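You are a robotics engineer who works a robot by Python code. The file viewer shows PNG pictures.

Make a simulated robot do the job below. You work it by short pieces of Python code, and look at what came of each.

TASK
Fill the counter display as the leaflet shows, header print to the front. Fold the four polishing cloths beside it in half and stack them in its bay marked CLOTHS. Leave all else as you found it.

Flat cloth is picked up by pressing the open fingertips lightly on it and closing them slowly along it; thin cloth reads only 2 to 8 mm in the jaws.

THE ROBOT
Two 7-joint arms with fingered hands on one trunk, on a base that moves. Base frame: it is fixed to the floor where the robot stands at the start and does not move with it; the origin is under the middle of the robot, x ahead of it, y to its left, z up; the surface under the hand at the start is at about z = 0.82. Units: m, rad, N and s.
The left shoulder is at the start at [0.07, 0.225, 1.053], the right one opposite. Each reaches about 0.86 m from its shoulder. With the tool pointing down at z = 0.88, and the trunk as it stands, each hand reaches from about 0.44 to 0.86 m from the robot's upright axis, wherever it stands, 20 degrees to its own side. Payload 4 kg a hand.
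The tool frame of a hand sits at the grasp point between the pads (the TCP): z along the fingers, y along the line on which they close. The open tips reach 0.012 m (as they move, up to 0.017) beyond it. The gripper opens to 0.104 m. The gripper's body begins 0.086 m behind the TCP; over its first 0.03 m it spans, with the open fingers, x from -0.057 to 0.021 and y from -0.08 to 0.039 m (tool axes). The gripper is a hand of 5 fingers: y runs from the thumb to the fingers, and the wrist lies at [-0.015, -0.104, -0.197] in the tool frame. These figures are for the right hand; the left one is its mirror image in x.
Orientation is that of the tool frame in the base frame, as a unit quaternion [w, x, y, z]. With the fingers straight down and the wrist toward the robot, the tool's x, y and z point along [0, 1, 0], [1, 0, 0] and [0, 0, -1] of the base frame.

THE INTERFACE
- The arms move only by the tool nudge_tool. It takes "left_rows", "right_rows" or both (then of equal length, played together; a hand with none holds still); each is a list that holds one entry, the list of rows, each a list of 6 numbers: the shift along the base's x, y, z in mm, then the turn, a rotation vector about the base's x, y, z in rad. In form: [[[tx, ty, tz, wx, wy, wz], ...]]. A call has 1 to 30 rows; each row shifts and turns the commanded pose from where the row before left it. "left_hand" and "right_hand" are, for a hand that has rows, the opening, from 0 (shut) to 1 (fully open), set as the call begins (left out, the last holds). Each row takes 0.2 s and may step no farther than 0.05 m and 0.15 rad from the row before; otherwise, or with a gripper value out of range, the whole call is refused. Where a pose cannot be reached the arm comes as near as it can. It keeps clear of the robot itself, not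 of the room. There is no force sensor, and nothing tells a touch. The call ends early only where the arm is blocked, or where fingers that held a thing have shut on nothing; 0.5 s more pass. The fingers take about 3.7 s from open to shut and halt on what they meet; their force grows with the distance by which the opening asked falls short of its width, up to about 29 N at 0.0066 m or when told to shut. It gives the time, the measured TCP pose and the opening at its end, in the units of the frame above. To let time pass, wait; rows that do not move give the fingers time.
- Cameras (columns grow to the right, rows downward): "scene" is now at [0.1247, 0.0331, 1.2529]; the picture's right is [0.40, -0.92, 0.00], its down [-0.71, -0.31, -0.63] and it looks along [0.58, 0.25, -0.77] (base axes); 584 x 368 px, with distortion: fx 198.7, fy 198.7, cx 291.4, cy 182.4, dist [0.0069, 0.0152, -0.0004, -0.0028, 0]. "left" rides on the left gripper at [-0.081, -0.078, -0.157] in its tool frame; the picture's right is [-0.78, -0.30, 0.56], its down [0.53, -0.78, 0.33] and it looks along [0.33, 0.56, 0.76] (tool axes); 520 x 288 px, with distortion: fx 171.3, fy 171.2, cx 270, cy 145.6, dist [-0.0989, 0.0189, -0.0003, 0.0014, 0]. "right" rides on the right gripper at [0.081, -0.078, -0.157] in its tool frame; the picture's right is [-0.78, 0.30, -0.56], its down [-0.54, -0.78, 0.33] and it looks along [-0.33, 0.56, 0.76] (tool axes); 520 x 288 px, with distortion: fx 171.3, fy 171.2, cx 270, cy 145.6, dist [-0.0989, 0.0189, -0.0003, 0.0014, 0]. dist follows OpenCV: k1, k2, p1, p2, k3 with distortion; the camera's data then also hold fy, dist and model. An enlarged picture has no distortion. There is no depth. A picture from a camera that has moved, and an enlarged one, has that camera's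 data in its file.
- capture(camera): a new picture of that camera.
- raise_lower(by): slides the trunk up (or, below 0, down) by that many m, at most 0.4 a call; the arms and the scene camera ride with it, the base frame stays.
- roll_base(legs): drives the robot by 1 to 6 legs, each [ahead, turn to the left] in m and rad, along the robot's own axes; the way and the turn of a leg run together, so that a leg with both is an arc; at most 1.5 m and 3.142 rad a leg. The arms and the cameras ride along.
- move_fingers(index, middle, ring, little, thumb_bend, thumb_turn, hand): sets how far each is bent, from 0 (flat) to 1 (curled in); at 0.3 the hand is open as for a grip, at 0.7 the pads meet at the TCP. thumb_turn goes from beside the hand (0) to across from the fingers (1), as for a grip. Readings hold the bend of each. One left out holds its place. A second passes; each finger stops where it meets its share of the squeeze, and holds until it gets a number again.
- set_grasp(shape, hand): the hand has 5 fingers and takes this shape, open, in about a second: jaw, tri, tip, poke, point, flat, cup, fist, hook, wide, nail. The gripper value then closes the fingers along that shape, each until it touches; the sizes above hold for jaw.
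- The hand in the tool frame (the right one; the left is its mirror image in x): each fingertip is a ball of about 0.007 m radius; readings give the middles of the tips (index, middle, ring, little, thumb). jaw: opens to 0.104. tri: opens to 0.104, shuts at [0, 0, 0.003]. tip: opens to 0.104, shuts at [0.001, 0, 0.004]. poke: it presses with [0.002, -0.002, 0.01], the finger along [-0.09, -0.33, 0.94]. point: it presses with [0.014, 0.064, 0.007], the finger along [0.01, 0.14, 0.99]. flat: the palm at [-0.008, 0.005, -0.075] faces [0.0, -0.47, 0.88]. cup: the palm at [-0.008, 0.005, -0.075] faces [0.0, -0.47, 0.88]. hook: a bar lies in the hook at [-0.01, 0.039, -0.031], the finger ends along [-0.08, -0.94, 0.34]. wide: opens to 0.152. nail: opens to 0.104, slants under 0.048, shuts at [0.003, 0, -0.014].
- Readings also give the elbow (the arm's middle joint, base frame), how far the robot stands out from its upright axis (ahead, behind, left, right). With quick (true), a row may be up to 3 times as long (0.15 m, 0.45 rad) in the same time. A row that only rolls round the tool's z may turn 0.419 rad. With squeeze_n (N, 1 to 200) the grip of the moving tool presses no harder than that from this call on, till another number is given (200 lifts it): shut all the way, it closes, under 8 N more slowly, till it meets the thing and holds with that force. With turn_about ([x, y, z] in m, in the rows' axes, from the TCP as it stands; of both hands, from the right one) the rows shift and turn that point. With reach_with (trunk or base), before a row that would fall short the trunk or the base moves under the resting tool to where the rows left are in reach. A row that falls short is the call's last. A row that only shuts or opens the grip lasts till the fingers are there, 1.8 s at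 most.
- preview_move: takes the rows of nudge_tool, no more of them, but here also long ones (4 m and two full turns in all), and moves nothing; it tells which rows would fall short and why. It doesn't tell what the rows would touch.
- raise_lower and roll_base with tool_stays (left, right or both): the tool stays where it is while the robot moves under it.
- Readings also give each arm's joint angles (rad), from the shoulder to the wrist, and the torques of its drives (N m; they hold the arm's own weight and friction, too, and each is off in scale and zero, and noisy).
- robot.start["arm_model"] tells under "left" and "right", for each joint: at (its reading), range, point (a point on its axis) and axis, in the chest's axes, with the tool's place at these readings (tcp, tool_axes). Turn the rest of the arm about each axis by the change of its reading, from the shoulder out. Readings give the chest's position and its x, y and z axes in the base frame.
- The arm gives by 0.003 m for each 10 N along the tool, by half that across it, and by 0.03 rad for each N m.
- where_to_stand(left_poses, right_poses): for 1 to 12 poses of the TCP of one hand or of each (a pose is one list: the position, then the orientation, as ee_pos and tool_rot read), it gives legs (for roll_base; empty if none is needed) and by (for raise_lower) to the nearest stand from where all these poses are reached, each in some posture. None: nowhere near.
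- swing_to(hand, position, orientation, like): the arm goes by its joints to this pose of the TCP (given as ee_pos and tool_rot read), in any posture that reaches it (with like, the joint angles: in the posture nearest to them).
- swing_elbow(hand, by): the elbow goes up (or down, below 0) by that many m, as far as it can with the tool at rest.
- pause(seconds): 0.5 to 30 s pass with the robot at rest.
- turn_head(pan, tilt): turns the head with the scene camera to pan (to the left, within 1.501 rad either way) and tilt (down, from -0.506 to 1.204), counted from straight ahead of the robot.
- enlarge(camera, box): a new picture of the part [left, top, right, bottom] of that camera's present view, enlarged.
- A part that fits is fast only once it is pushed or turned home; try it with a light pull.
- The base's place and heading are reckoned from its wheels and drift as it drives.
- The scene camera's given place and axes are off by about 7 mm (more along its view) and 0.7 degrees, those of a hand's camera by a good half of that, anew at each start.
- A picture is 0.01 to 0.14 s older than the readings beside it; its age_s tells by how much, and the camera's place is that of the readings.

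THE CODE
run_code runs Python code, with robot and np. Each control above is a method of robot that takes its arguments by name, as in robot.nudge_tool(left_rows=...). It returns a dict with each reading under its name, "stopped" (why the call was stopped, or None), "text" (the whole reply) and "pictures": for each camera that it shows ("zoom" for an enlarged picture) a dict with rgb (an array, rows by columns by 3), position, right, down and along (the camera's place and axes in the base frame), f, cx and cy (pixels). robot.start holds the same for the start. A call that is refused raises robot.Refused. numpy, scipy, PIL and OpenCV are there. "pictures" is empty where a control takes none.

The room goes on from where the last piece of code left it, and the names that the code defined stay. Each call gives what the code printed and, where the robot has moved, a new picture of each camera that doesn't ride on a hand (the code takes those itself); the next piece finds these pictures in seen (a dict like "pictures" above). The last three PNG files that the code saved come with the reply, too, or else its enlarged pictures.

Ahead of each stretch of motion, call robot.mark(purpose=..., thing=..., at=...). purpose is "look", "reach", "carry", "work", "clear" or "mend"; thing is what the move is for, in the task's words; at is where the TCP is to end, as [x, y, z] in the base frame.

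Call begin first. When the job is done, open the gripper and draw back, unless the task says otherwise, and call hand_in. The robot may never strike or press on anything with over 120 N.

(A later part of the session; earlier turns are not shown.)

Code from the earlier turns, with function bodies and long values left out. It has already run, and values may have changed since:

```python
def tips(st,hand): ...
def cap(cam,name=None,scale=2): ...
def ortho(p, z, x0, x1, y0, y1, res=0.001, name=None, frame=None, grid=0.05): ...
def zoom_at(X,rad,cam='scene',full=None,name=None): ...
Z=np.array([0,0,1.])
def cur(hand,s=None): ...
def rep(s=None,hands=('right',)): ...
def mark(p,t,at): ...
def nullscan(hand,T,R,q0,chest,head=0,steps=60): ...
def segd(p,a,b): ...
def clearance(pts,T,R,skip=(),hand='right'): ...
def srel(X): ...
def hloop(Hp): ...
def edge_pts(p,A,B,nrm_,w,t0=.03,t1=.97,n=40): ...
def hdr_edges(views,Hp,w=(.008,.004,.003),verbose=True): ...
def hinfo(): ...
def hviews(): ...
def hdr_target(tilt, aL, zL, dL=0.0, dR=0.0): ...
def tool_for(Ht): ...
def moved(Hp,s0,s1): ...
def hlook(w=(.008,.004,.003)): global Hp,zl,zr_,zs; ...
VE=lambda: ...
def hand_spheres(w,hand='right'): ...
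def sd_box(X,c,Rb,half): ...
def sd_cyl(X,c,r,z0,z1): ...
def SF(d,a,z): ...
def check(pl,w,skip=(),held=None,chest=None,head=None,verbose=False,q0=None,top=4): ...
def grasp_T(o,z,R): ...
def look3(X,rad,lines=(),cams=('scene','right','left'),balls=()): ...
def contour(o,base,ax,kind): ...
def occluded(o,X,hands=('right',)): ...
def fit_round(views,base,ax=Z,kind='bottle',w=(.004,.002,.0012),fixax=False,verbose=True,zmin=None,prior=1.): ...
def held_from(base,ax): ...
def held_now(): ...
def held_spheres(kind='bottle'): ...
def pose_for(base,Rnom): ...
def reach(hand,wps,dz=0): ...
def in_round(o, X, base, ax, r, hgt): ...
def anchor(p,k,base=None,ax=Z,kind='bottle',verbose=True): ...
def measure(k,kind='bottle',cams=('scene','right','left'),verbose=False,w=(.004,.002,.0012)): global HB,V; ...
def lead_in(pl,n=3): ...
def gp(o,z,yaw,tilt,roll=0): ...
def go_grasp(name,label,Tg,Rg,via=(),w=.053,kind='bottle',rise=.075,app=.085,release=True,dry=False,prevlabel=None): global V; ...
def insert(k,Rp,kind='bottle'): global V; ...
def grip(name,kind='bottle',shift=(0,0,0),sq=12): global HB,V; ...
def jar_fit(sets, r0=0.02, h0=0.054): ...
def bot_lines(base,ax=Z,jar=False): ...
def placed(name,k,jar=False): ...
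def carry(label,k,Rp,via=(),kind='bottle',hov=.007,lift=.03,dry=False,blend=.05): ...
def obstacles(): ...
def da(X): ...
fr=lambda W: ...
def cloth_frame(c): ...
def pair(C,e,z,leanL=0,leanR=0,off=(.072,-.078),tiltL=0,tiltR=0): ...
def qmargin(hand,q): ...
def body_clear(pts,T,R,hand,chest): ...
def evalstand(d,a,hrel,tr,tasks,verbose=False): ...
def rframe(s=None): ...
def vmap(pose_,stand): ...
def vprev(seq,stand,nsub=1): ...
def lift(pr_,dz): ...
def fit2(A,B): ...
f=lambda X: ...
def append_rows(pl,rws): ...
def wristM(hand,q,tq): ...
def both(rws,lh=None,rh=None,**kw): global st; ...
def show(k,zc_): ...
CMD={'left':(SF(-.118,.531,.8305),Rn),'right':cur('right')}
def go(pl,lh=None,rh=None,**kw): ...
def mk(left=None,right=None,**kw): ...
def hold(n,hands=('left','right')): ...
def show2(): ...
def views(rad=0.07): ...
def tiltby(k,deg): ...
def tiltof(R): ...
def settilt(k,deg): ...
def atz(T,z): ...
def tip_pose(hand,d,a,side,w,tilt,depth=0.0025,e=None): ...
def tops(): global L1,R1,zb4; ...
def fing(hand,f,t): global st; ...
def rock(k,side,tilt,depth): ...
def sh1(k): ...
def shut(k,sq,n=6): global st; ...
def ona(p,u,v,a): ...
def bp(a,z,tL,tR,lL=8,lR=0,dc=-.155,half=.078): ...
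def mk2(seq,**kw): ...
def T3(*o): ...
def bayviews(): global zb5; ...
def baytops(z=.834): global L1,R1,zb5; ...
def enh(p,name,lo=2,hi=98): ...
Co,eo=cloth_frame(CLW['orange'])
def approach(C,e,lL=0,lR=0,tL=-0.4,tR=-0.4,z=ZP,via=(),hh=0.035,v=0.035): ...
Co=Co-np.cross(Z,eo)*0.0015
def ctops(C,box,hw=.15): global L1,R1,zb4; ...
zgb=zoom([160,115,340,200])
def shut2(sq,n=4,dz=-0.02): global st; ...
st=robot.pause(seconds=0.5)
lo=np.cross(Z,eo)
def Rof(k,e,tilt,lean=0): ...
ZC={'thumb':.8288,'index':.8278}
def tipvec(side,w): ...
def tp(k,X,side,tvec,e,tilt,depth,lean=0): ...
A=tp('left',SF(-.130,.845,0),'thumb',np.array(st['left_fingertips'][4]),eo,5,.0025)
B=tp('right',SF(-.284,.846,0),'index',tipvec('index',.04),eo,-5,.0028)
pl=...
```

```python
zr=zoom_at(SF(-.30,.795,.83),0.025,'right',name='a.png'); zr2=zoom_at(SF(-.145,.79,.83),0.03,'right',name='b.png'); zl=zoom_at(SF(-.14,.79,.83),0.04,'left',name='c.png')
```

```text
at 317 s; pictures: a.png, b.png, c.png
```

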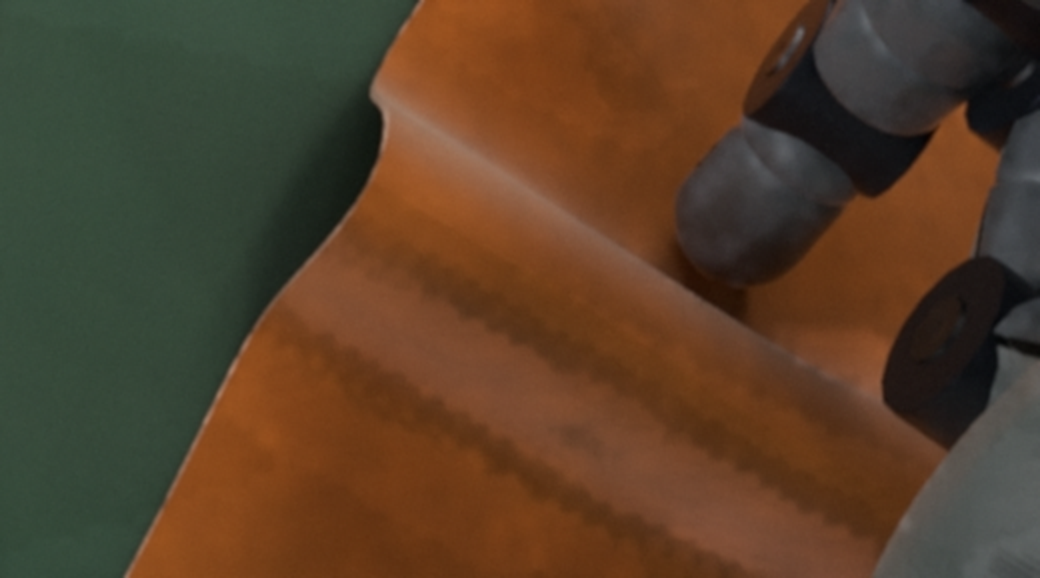

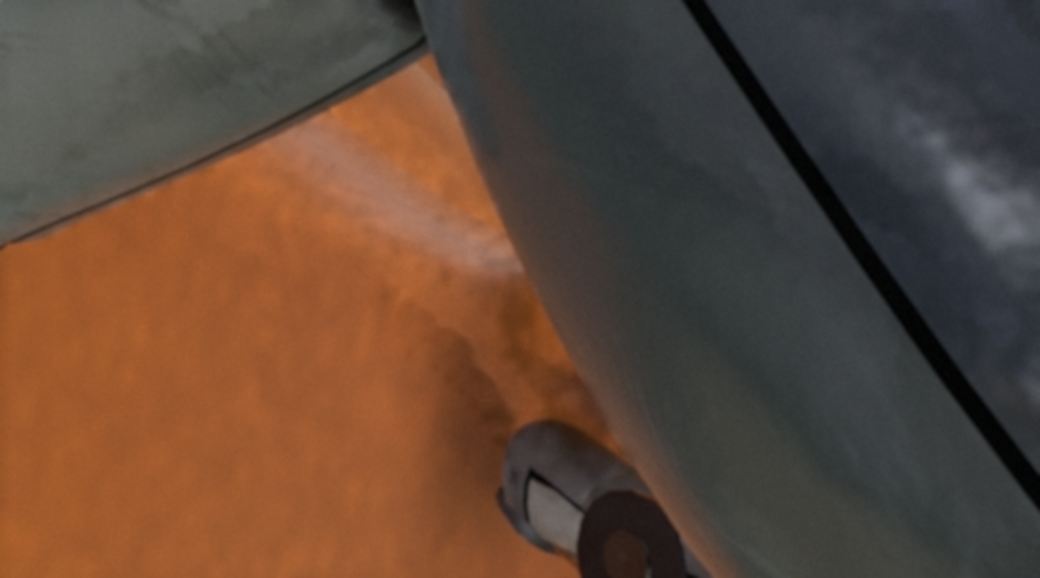

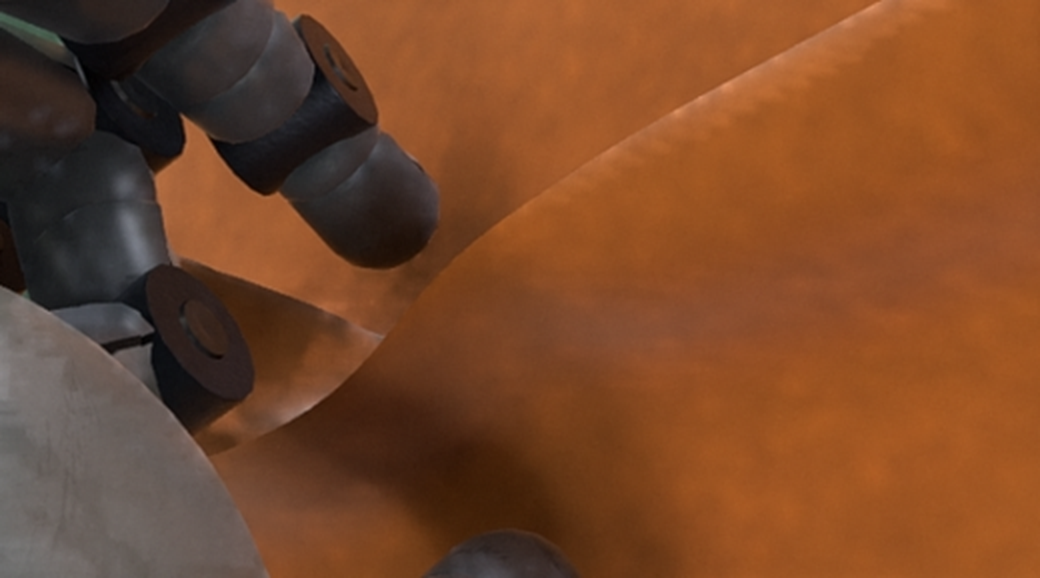

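```python
def clamp(sides,e,leans=(0,0),hov=.0012,sq=10,extra=0.):
    W={}; E={}
    for i,k in enumerate(('left','right')):
        side=sides[i]; ft=np.array(st[k+'_fingertips']); t=ft[4] if side=='thumb' else ft[0]
        X=tips(st,k)[4 if side=='thumb' else 0]
        W[k]=tp(k,X,side,t,e,0.8 if side=='thumb' else -0.8,-hov,leans[i])
        E[k]=(W[k][0]+W[k][1][:,1]*np.sign(t[1])*(abs(t[1])-.007+extra),W[k][1])
    go(mk(left=[W['left']],right=[W['right']],v=0.005,v0=0.005,v1=0.005,w=0.06))
    if st['stopped']: return
    pl=mk(left=[E['left']],right=[E['right']],v=0.0028,v0=0.0028,v1=0.0028); append_rows(pl,[[0]*6])
    go(pl,lh=0,rh=0,squeeze_n=sq); sh1('left'); sh1('right')
mark('work','orange polishing cloth',CMD['right'][0]+lo*.02)
clamp(('thumb','index'),eo)
ctops(Co,[120,170,260,300]); zr=zoom_at(cur('right')[0],0.04,'right',name='b.png'); zl=zoom_at(cur('left')[0],0.04,'left',name='c.png')
```

```text
left rows 2 err mm [-0.1  0.3  0.4] deg [-0.12  0.02 -0.1 ]
right rows 2 err mm [ 0.1 -0.3  0.3] deg [ 0.32 -0.15  0.02]
left rows 8 err mm [ 0.1 -0.4  1.6] deg [-0.25 -0.07 -0.1 ]
right rows 8 err mm [ 0.1 -0.7  0. ] deg [ 0.32 -0.15  0.13]
320.0 left w 0.0 dz 1.6 z [0.8281 0.8286] a [0.8065 0.8216] M [-0.46  0.42 -0.46] bend 0.66 0.7
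320.0 right w 0.0 dz 0.0 z [0.8308 0.8309] a [0.8131 0.7976] M [-1.   -0.12 -0.31] bend 0.68 0.7
at 321 s; pictures: scene, a.png, b.png, c.png
```

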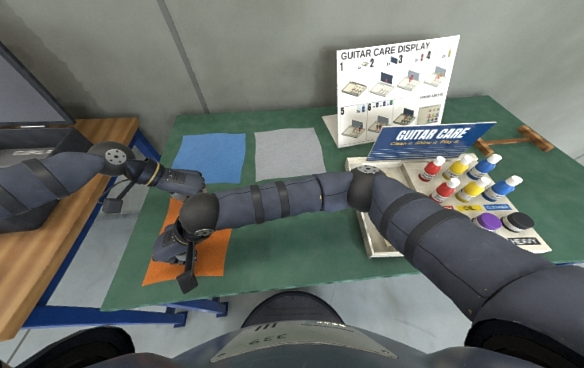

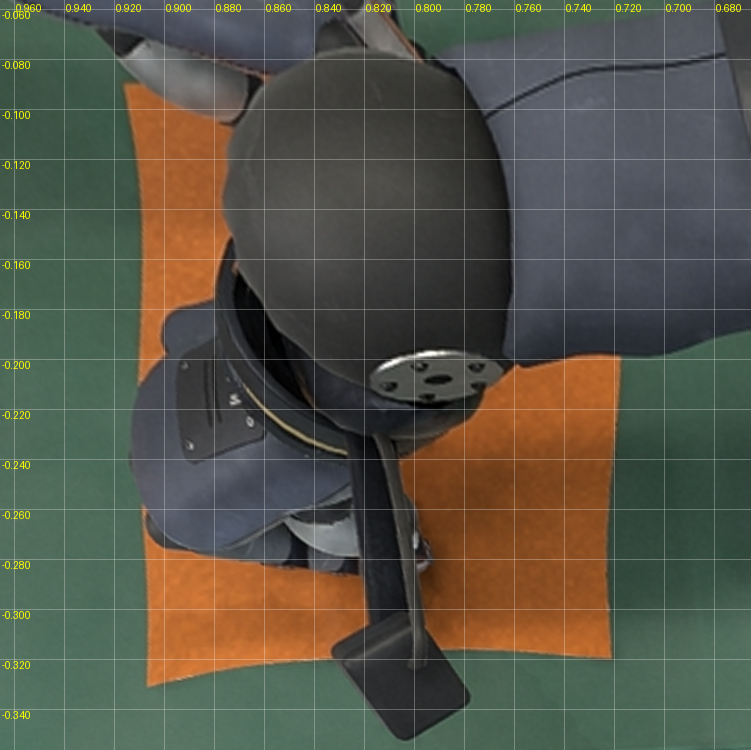

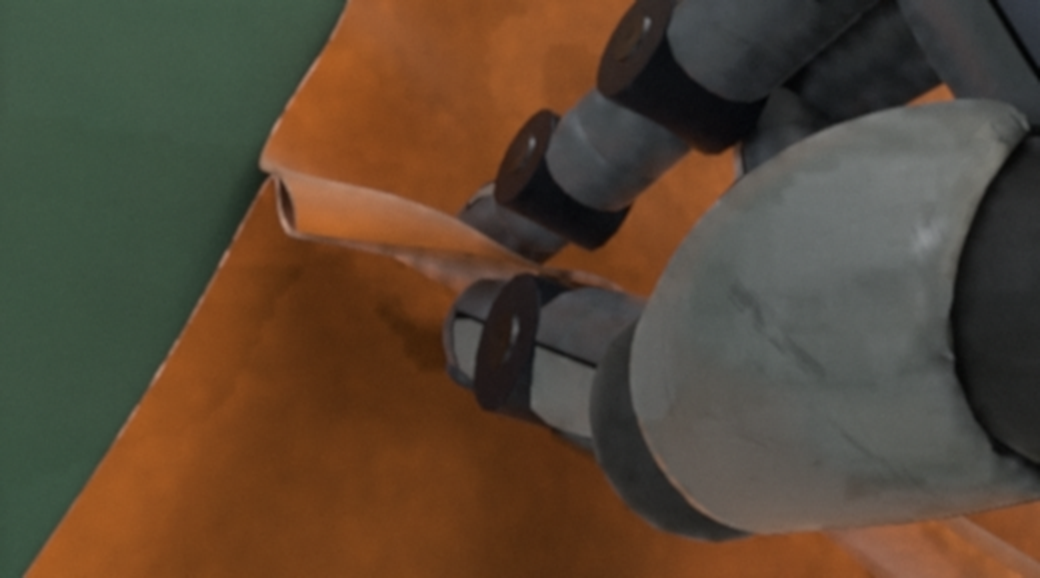

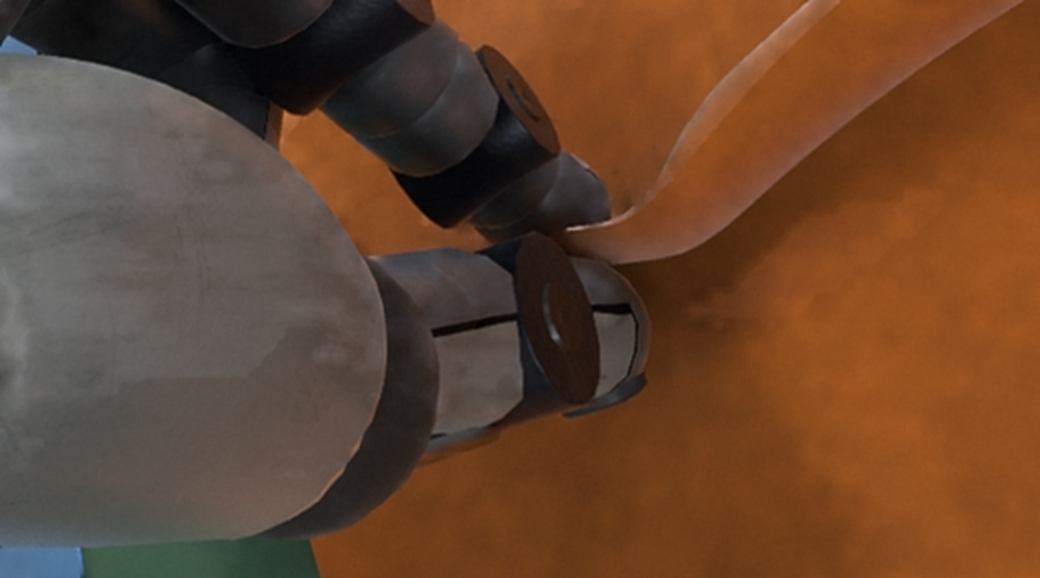

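```python
def gosafe(mkpl,**kw):
    for i in range(3):
        go(mkpl(),**kw)
        if not st['stopped']: return True
        if 'held thing' not in st['stopped']: return False
    return False
print(da(CMD['left'][0]),da(CMD['right'][0]),np.linalg.norm(CMD['left'][0]-CMD['right'][0]))
mark('work','orange polishing cloth',atz(CMD['right'][0],.96))
ok=gosafe(lambda:mk(left=[(atz(CMD['left'][0]-eo*.0005,.96),CMD['left'][1])],right=[(atz(CMD['right'][0]+eo*.0005,.96),CMD['right'][1])],v=0.025,v0=0.005,v1=0.01,acc=0.005))
sh1('left'); sh1('right')
C_=(cur('left')[0]+cur('right')[0])/2-Z*.05
V=[zoom_at(C_,0.13,c,name=n) for c,n in(('scene','a.png'),('right','b.png'),('left','c.png'))]
```

```text
[[-0.1278  0.8141]] [[-0.2822  0.8087]] 0.1545195919323548
left rows 8 err mm [-0.2  0.4  0.4] deg [-0.14 -0.09 -0.1 ]
right rows 8 err mm [-0.1  0.3  0.6] deg [ 0.32 -0.15  0.13]
323.6 left w 0.0 dz 0.4 z [0.9549 0.9566] a [0.8071 0.8214] M [-1.05  0.14 -0.31] bend 0.66 0.7
323.6 right w 0.0 dz 0.6 z [0.9568 0.9563] a [0.8116 0.7987] M [-0.86 -0.07 -0.25] bend 0.69 0.7
at 325 s; pictures: scene, a.png, b.png, c.png
```

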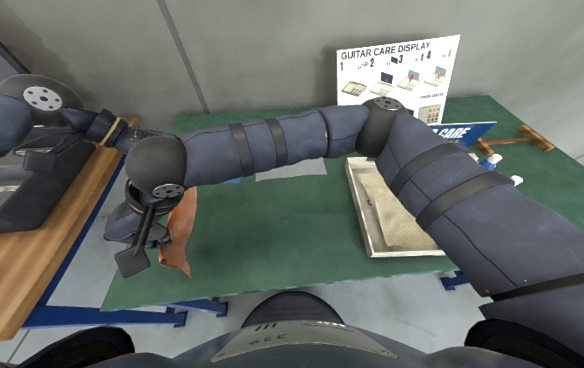

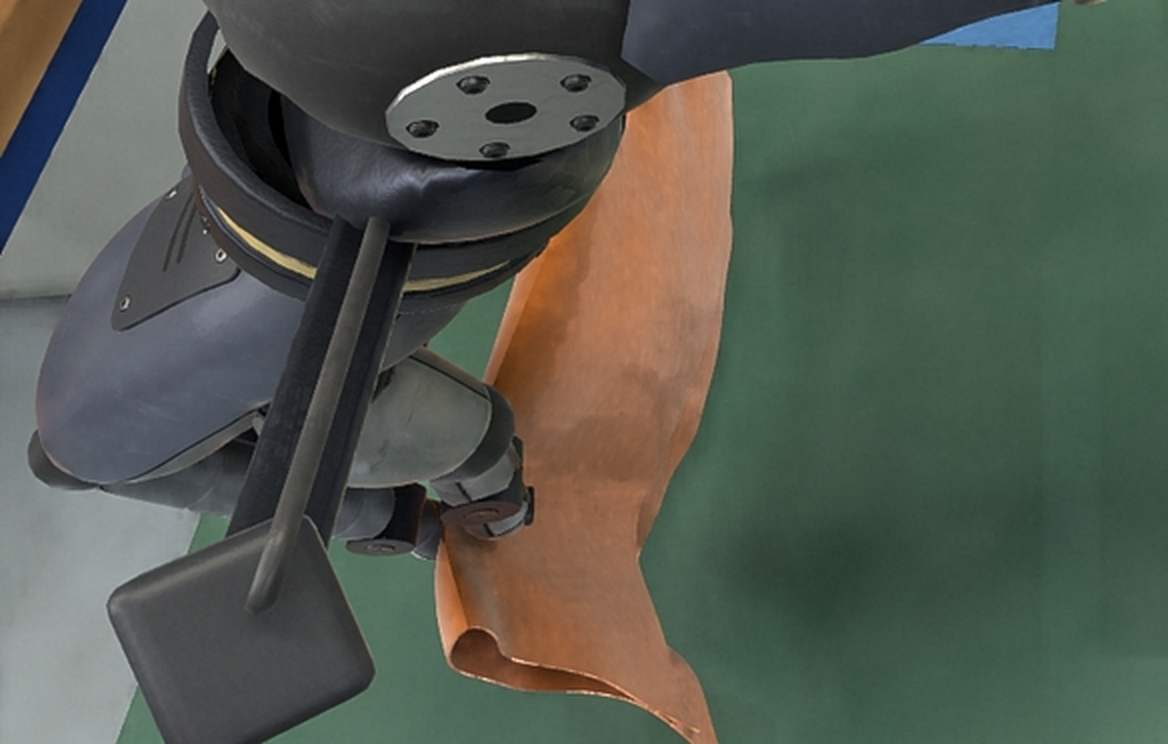

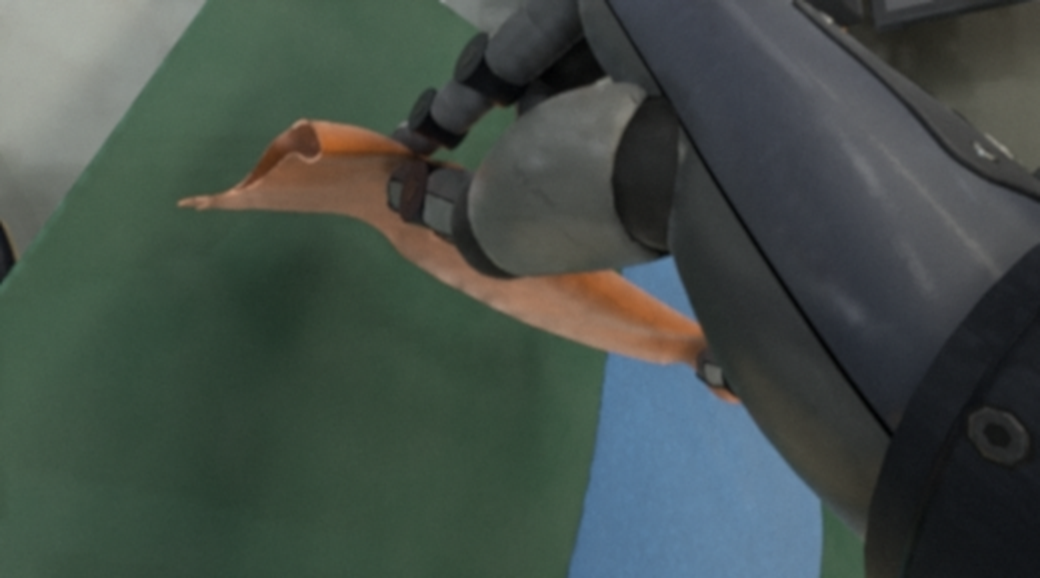

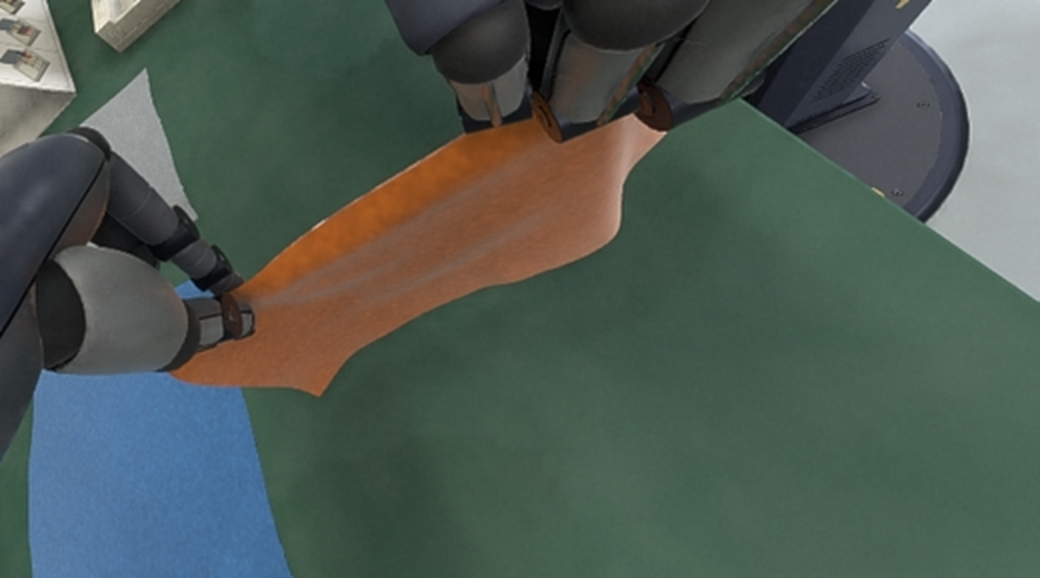

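```python
up=bp(.197,.987,20,0,half=.0765)
mkc=lambda:mk2([bp(.45,1.0,5,0,4,dc=-.175,half=.0765),bp(.26,1.0,17,0,half=.0765),up],v=0.036,v0=0.01,v1=0.006,acc=0.005,blend=0.05)
check(mkc(),0.008,top=3)
mark('carry','orange polishing cloth',up[1][0])
go(mkc()); sh1('left'); sh1('right')
C_=(cur('left')[0]+cur('right')[0])/2-Z*.07
V=[zoom_at(C_,0.16,c,name=n) for c,n in(('scene','a.png'),('right','b.png'),('left','c.png'))]
```

```text
left n 22 ik err 0.0002 q end [ 1.39 -0.28 -1.4   1.06  1.49 -0.68 -0.38] elbow [0.72 0.72 1.11]
right n 22 ik err 0.0002 q end [ 1.32  1.67 -1.27  2.07  2.23 -1.38 -1.25] elbow [0.18 0.21 1.17]
[(0.022, 'l', 'header', 22, 36), (0.056, 'l', 'red1', 22, 0), (0.076, 'l', 'red2', 22, 0)]
arm-arm [0.047 0.   ]
left rows 22 err mm [-0.2 -0.1  0.6] deg [ 0.18  0.22 -0.03]
right rows 22 err mm [ 0.2 -0.5  0. ] deg [0.25 0.08 0.11]
330.1 left w 0.0 dz 0.6 z [0.9846 0.9818] a [0.1882 0.2022] M [-1.46  0.51 -0.65] bend 0.66 0.7
330.1 right w 0.0 dz 0.0 z [0.9832 0.9839] a [0.1996 0.1874] M [-0.64 -0.38  0.02] bend 0.69 0.7
at 332 s; pictures: scene, a.png, b.png, c.png
```

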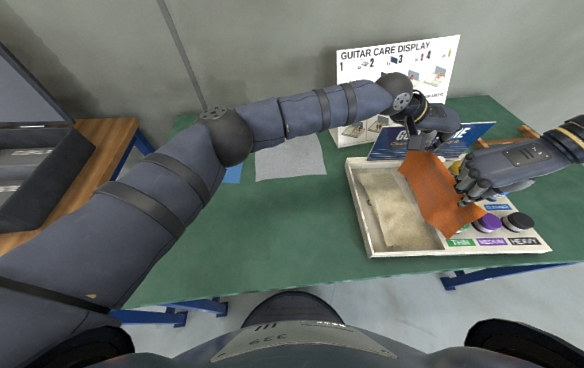

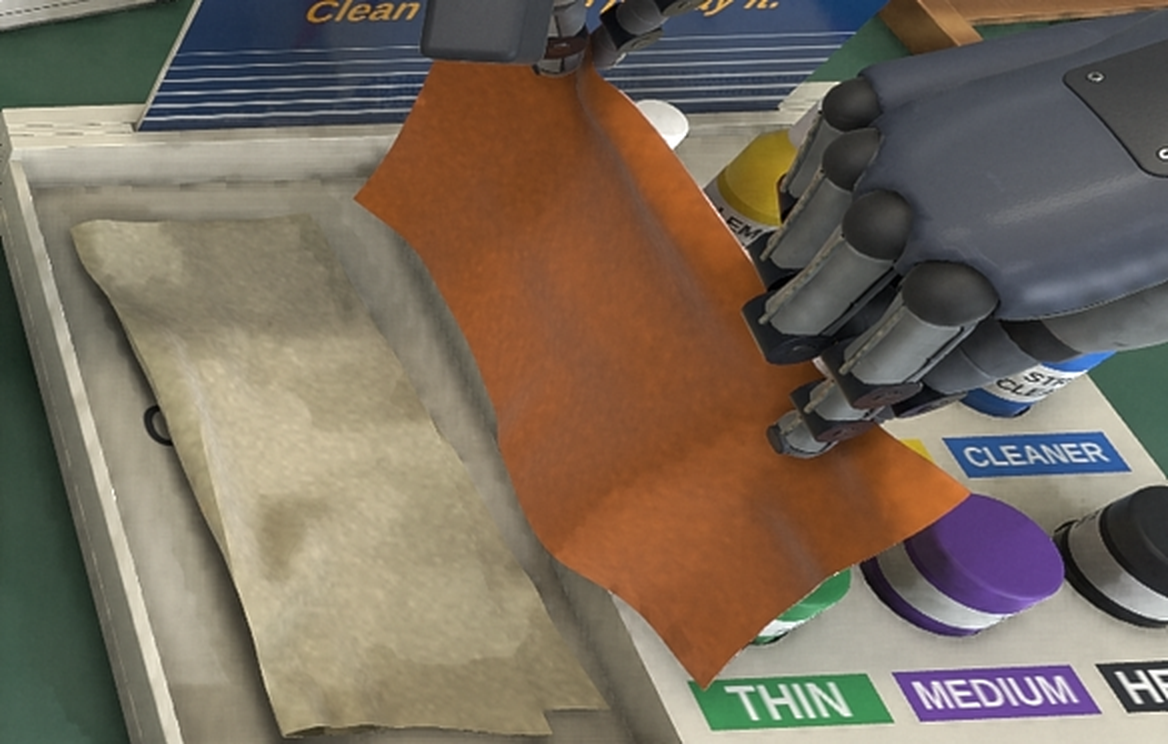

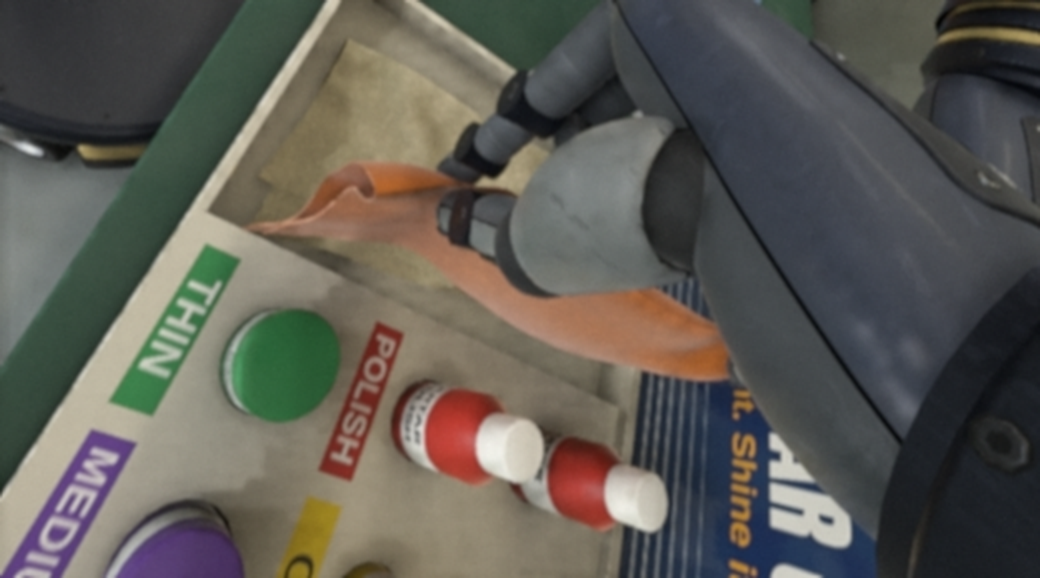

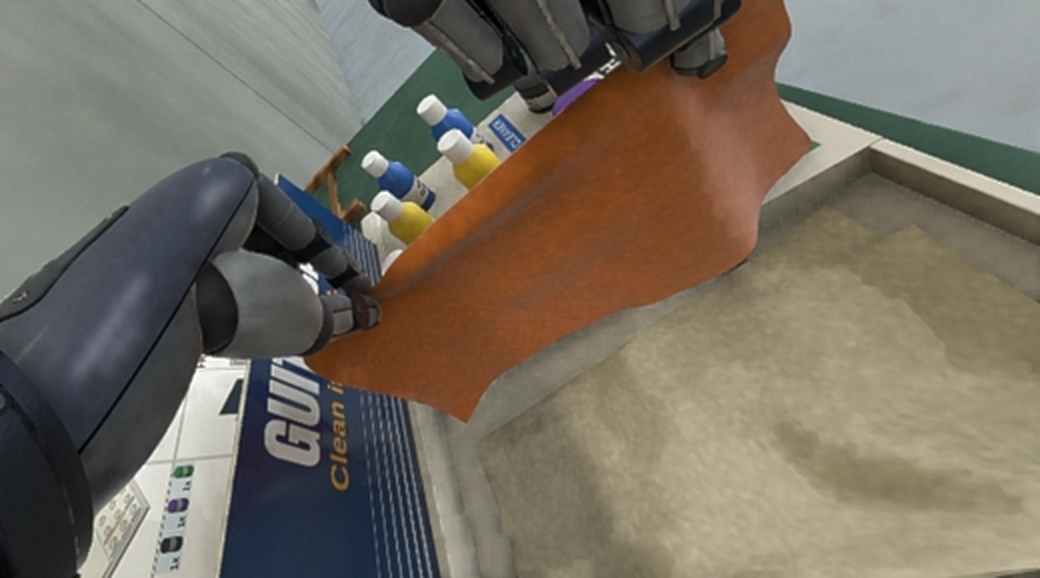

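```python
print('near',T3((V[0],703,689),(V[2],813,143)),T3((V[0],703,689),(V[1],247,229)))
print('far',T3((V[0],355,199),(V[2],466,423)))
print('belly',T3((V[0],553,555),(V[2],750,250)))
print('fold near',T3((V[0],970,494),(V[1],368,166)))
ortho(V[0],.836,-.30,.0,.16,.38,res=.0004,name='a.png',frame=fr,grid=0.02)
```

```text
near (array([-0.2744,  0.1795,  0.8745]), [0.0013, 0.0013]) (array([-0.2731,  0.1767,  0.869 ]), [0.0004, 0.0004])
far (array([-0.0521,  0.2188,  0.8676]), [0.0007, 0.0007])
belly (array([-0.2235,  0.2093,  0.8741]), [0.0011, 0.0011])
fold near (array([-0.266 ,  0.1801,  0.997 ]), [0.0031, 0.0031])
at 332 s; pictures: a.png
```

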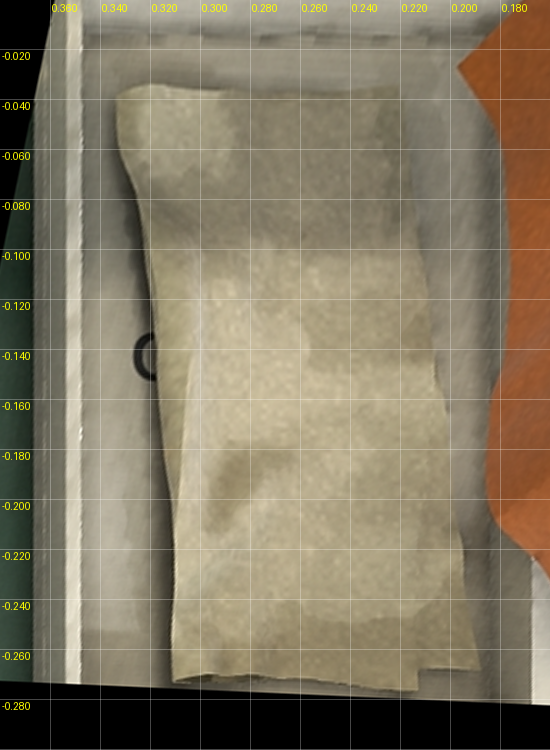

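```python
hf=.0765
seq=[bp(.193,.964,20,0,dc=-.156,half=hf),bp(.224,.939,18,0,dc=-.156,half=hf),bp(.318,.858,10,-4,dc=-.156,half=hf)]
mkl=lambda:mk2(seq,v=0.013,v0=0.007,v1=0.004,acc=0.004,blend=0.008)
check(mkl(),0.018,top=4)
mark('carry','orange polishing cloth',seq[-1][1][0])
go(mkl()); sh1('left'); sh1('right')
baytops(.838)
```

```text
left n 16 ik err 0.0002 q end [ 1.32  0.02 -1.66  1.37  1.39 -0.61 -0.25] elbow [0.76 0.81 1.08]
right n 16 ik err 0.0001 q end [ 1.17  1.38 -1.52  2.26  1.73 -0.94 -0.88] elbow [0.27 0.19 1.13]
[(0.003, 'r', 'wallL', 16, 16), (0.007, 'l', 'wallL', 16, 50), (0.021, 'l', 'header', 1, 36), (0.023, 'l', 'rail', 16, 36)]
arm-arm [ 0.053 16.   ]
left rows 16 err mm [ 0.3 -0.7  0.5] deg [0.15 0.12 0.1 ]
right rows 16 err mm [ 0.3 -0.5  0.1] deg [ 0.51 -0.05  0.22]
335.2 left w 0.0 dz 0.5 z [0.8541 0.8537] a [0.3095 0.3238] M [-1.29  0.18 -0.27] bend 0.66 0.7
335.2 right w 0.0 dz 0.1 z [0.8541 0.8556] a [0.3204 0.3083] M [-0.89 -0.28 -0.17] bend 0.69 0.7
at 335 s; pictures: scene, a.png, b.png, c.png
```

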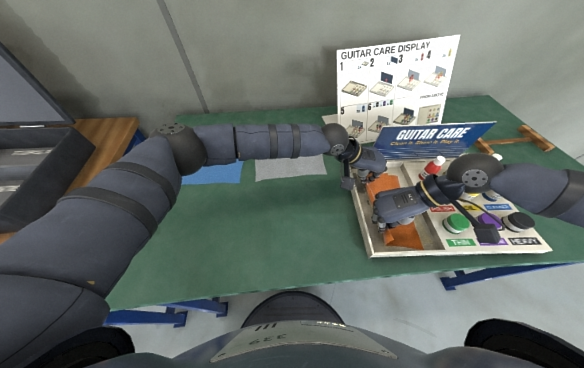

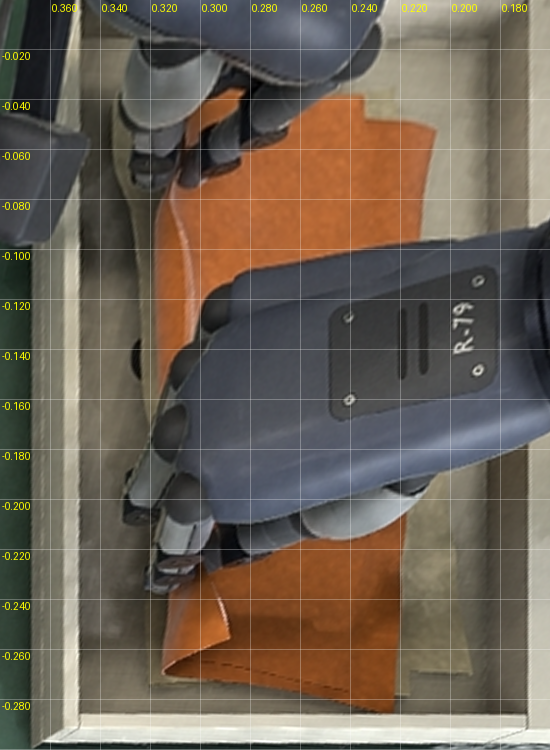

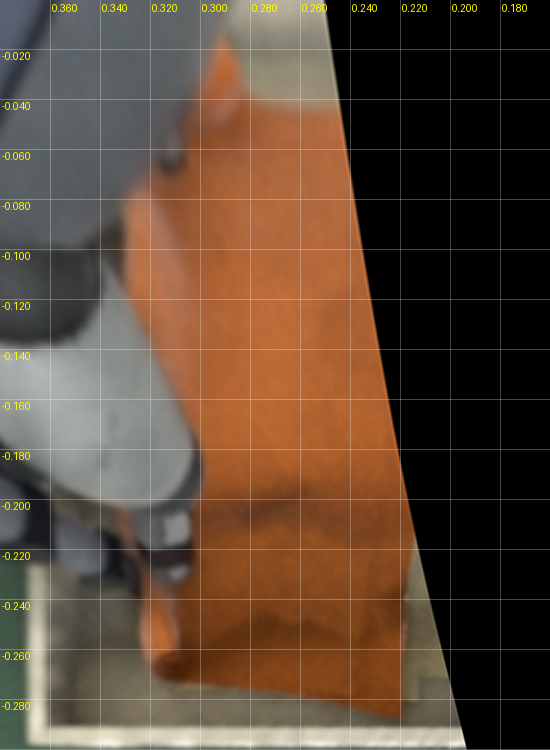

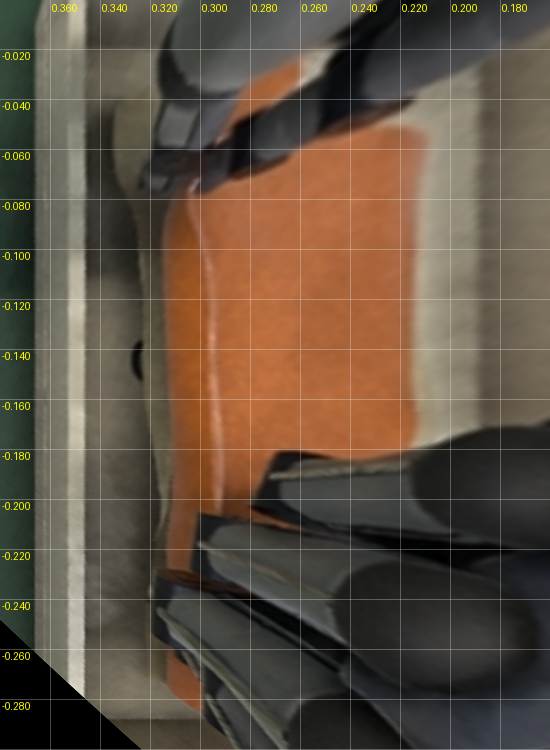

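```python
fin=bp(.326,.864,18,-10,dc=-.156,half=hf)
mkf=lambda:mk2([fin],v=0.005,v0=0.005,v1=0.004,w=0.05)
check(mkf(),0.02,top=3)
mark('carry','orange polishing cloth',fin[1][0])
go(mkf())
off_=bp(.343,.905,12,-5,dc=-.156,half=hf)
mark('clear','orange polishing cloth',off_[1][0])
pl=lead_in(mk2([off_],v=0.014,v0=0.005,v1=0.008,acc=0.005),3)
go(pl,lh=0.2,rh=0.2); sh1('left'); sh1('right')
baytops(.838)
```

```text
left n 3 ik err 0.0002 q end [ 1.27  0.11 -1.63  1.44  1.44 -0.48 -0.36] elbow [0.77 0.84 1.06]
right n 3 ik err 0.0001 q end [ 1.18  1.31 -1.48  2.31  1.6  -1.04 -0.68] elbow [0.29 0.19 1.13]
[(0.0, 'r', 'wallL', 3, 14), (0.002, 'l', 'wallL', 3, 49), (0.023, 'l', 'rail', 0, 36)]
arm-arm [0.053 0.   ]
left rows 3 err mm [0.8 0.3 0.7] deg [ 0.24 -0.15 -0.05]
right rows 3 err mm [ 1.  -0.8  0.6] deg [ 0.2  -0.2  -0.05]
left rows 8 err mm [0.9 0.5 0.5] deg [0.15 0.01 0.12]
right rows 8 err mm [ 0.9 -1.5 -0.3] deg [ 0.13  0.07 -0.03]
339.0 left w 0.0204 dz 0.5 z [0.9049 0.8996] a [0.3253 0.3608] M [-1.32  0.22 -0.29] bend 0.61 0.63
339.0 right w 0.0202 dz -0.3 z [0.8986 0.9035] a [0.359  0.3227] M [-0.79 -0.26 -0.16] bend 0.61 0.62
at 339 s; pictures: scene, a.png, b.png, c.png
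```

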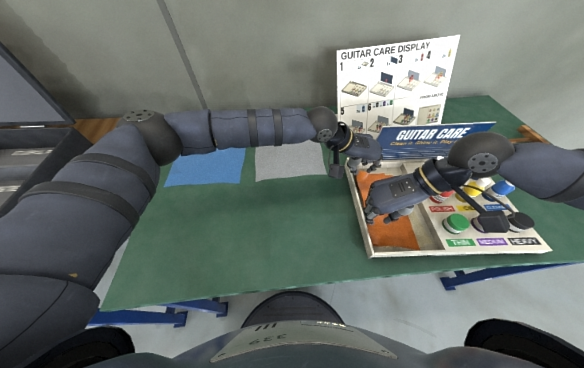

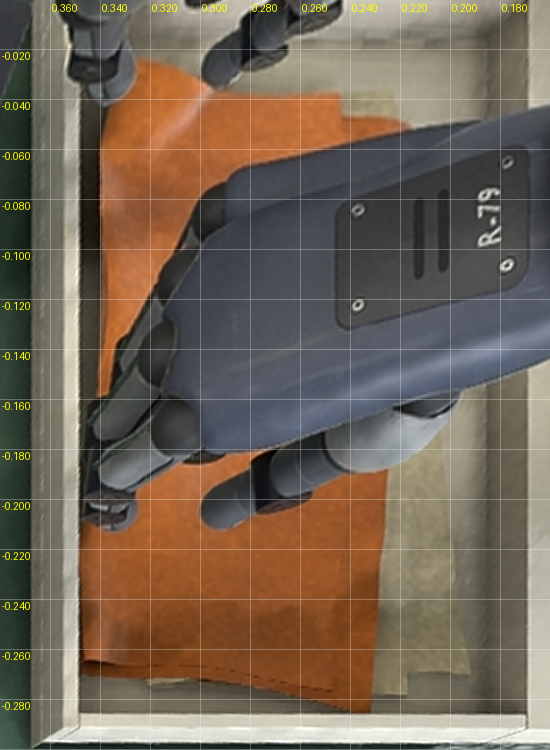

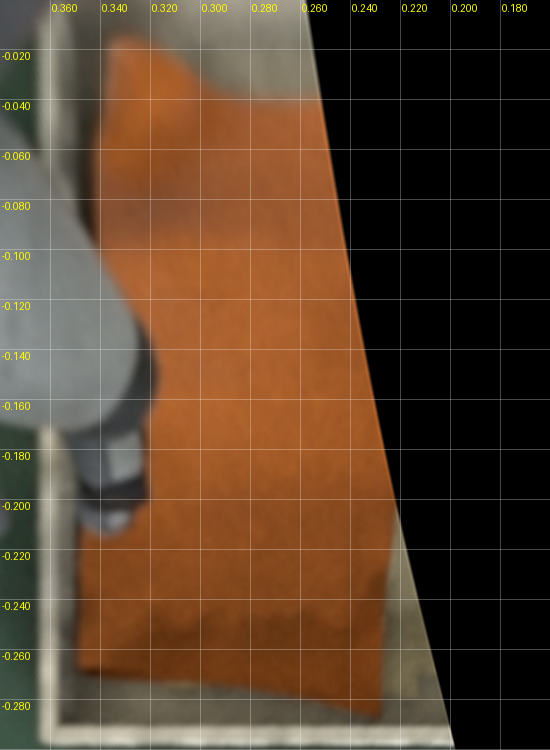

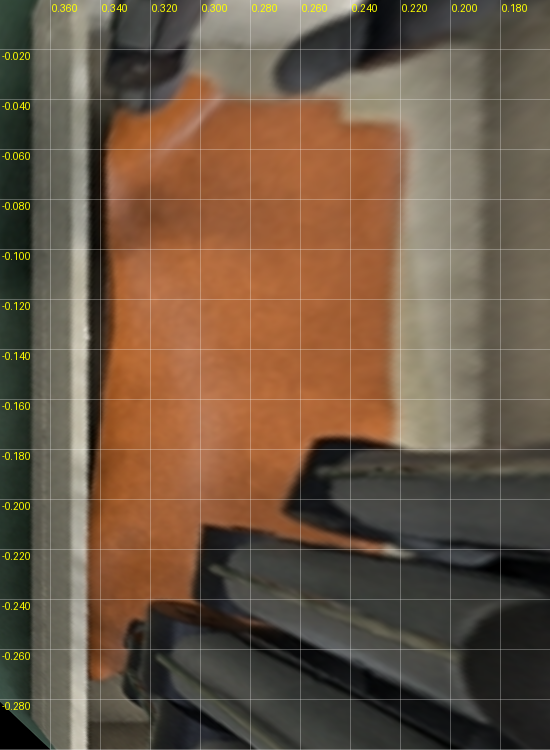

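```python
rep(hands=('left','right'))
z1=zoom_at(SF(-.05,.28,.84),0.05,'scene',name='a.png')
z2=zoom_at(SF(-.06,.29,.84),0.06,'left',name='b.png')
z3=zoom_at(SF(-.25,.28,.84),0.05,'scene',name='c.png')
```

```text
left tcp [0.7033 0.3939 0.9055] w 0.0204 elbow [0.78, 0.839, 1.107] q [1.4, 0.12, -1.625, 1.508, 1.431, -0.625, -0.22]
right tcp [0.5587 0.4417 0.9047] w 0.0202 elbow [0.285, 0.186, 1.138] q [1.276, 1.333, -1.459, 2.334, 1.754, -1.042, -0.707]
t 339.0 stopped None chest [0.324, 0.7492, 1.1643] base [0.3236, 0.7514, -0.357]
at 339 s; pictures: a.png, b.png, c.png
```

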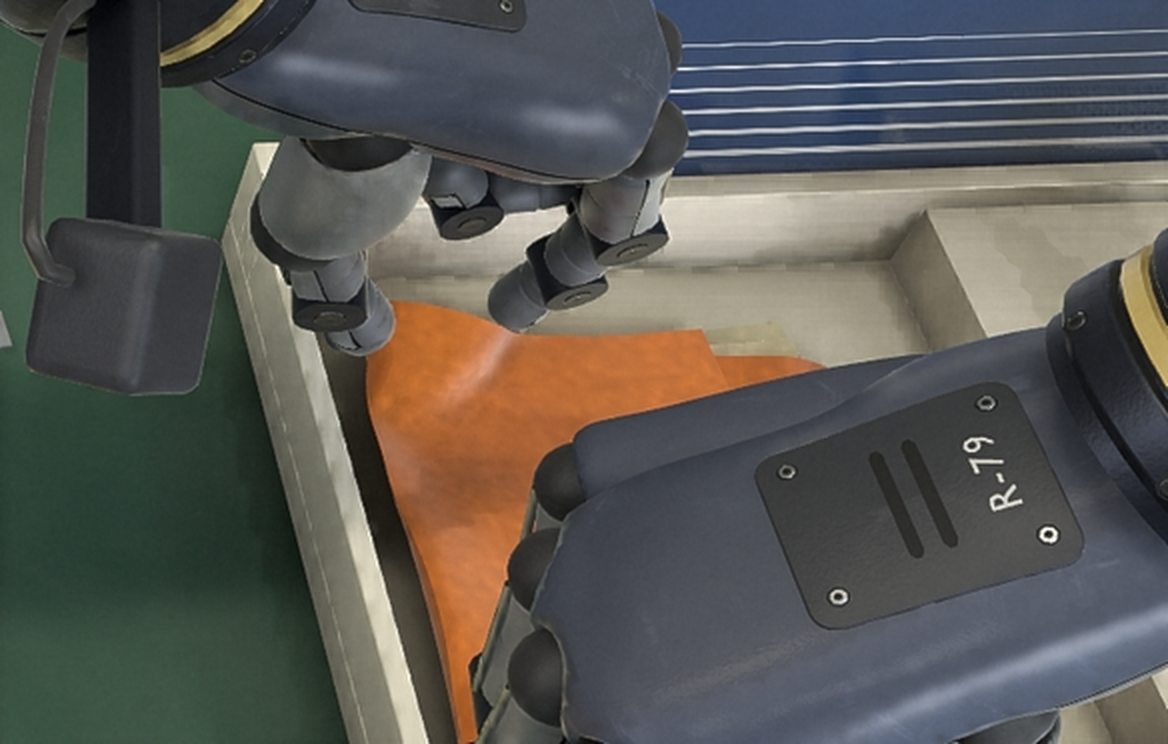

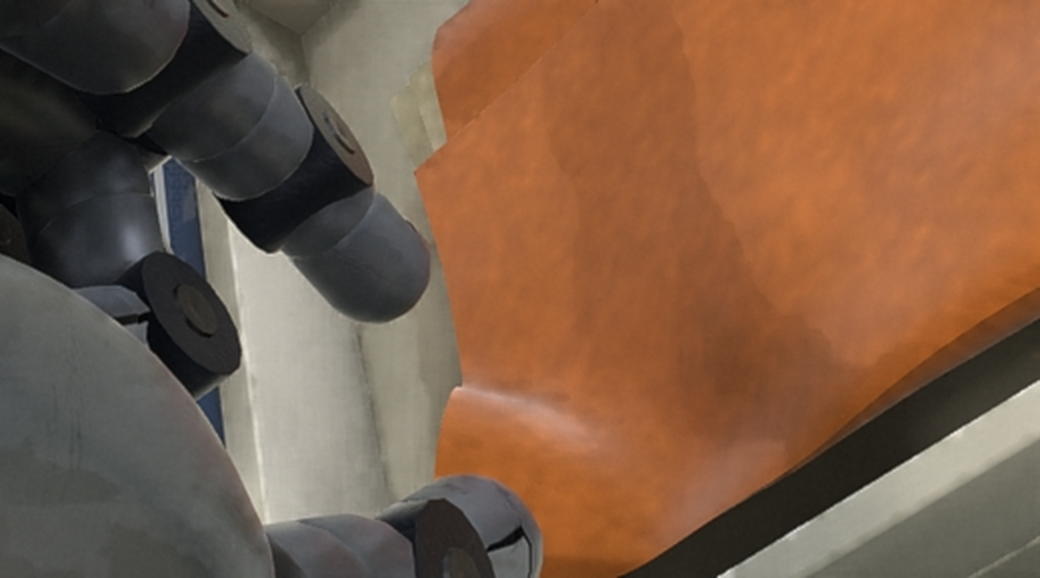

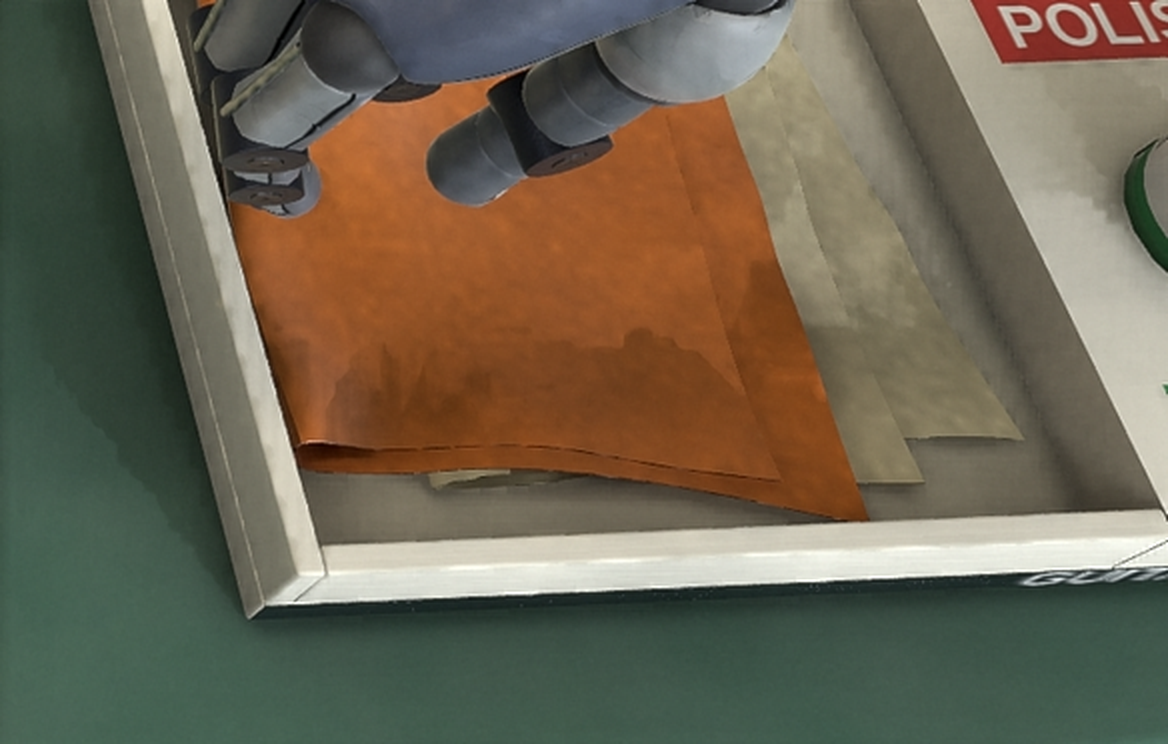

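```python
im=ortho(zgb,.821,-.08,.25,.39,.99,res=.0005,name='a.png',frame=fr,grid=0.02)
def edges(im,d1,a1,res,ds,arange):
    out=[]
    f=im.astype(float); g=f[...,1]-(f[...,0]+f[...,2])/2; b=f.sum(2)
    for d in ds:
        r=int(round((d1-d)/res)); row=b[r-3:r+4].mean(0); A=a1-np.arange(len(row))*res; m=(A>arange[0])&(A<arange[1])
        rr=row[m]; AA=A[m]; th=(np.median(rr[:8])+np.median(rr[-8:]))/4+np.median(rr[len(rr)//3:2*len(rr)//3])/2
        ins=np.where(rr>th)[0]; out.append((d,round(AA[ins[0]],4),round(AA[ins[-1]],4),round((AA[ins[0]]+AA[ins[-1]])/2,4)))
    return out
for o in edges(im,.25,.99,.0005,[-.015,.01,.05,.09,.13,.166,.19],(.41,.695)): print('grey',o)
for o in edges(im,.25,.99,.0005,[-.035,-.005,.035,.075,.115,.15,.185],(.697,.975)): print('blue',o)
```

```text
grey (-0.015, np.float64(0.664), np.float64(0.427), np.float64(0.5455))
grey (0.01, np.float64(0.6655), np.float64(0.4295), np.float64(0.5475))
grey (0.05, np.float64(0.6695), np.float64(0.43), np.float64(0.5498))
grey (0.09, np.float64(0.6715), np.float64(0.429), np.float64(0.5502))
grey (0.13, np.float64(0.672), np.float64(0.4315), np.float64(0.5518))
grey (0.166, np.float64(0.676), np.float64(0.4375), np.float64(0.5568))
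grey (0.19, np.float64(0.681), np.float64(0.442), np.float64(0.5615))
blue (-0.035, np.float64(0.965), np.float64(0.697), np.float64(0.831))
blue (-0.005, np.float64(0.9455), np.float64(0.714), np.float64(0.8298))
blue (0.035, np.float64(0.9505), np.float64(0.7115), np.float64(0.831))
blue (0.075, np.float64(0.9505), np.float64(0.708), np.float64(0.8292))
blue (0.115, np.float64(0.948), np.float64(0.7085), np.float64(0.8282))
blue (0.15, np.float64(0.9485), np.float64(0.7125), np.float64(0.8305))
blue (0.185, np.float64(0.9525), np.float64(0.715), np.float64(0.8338))
at 339 s; pictures: a.png
```

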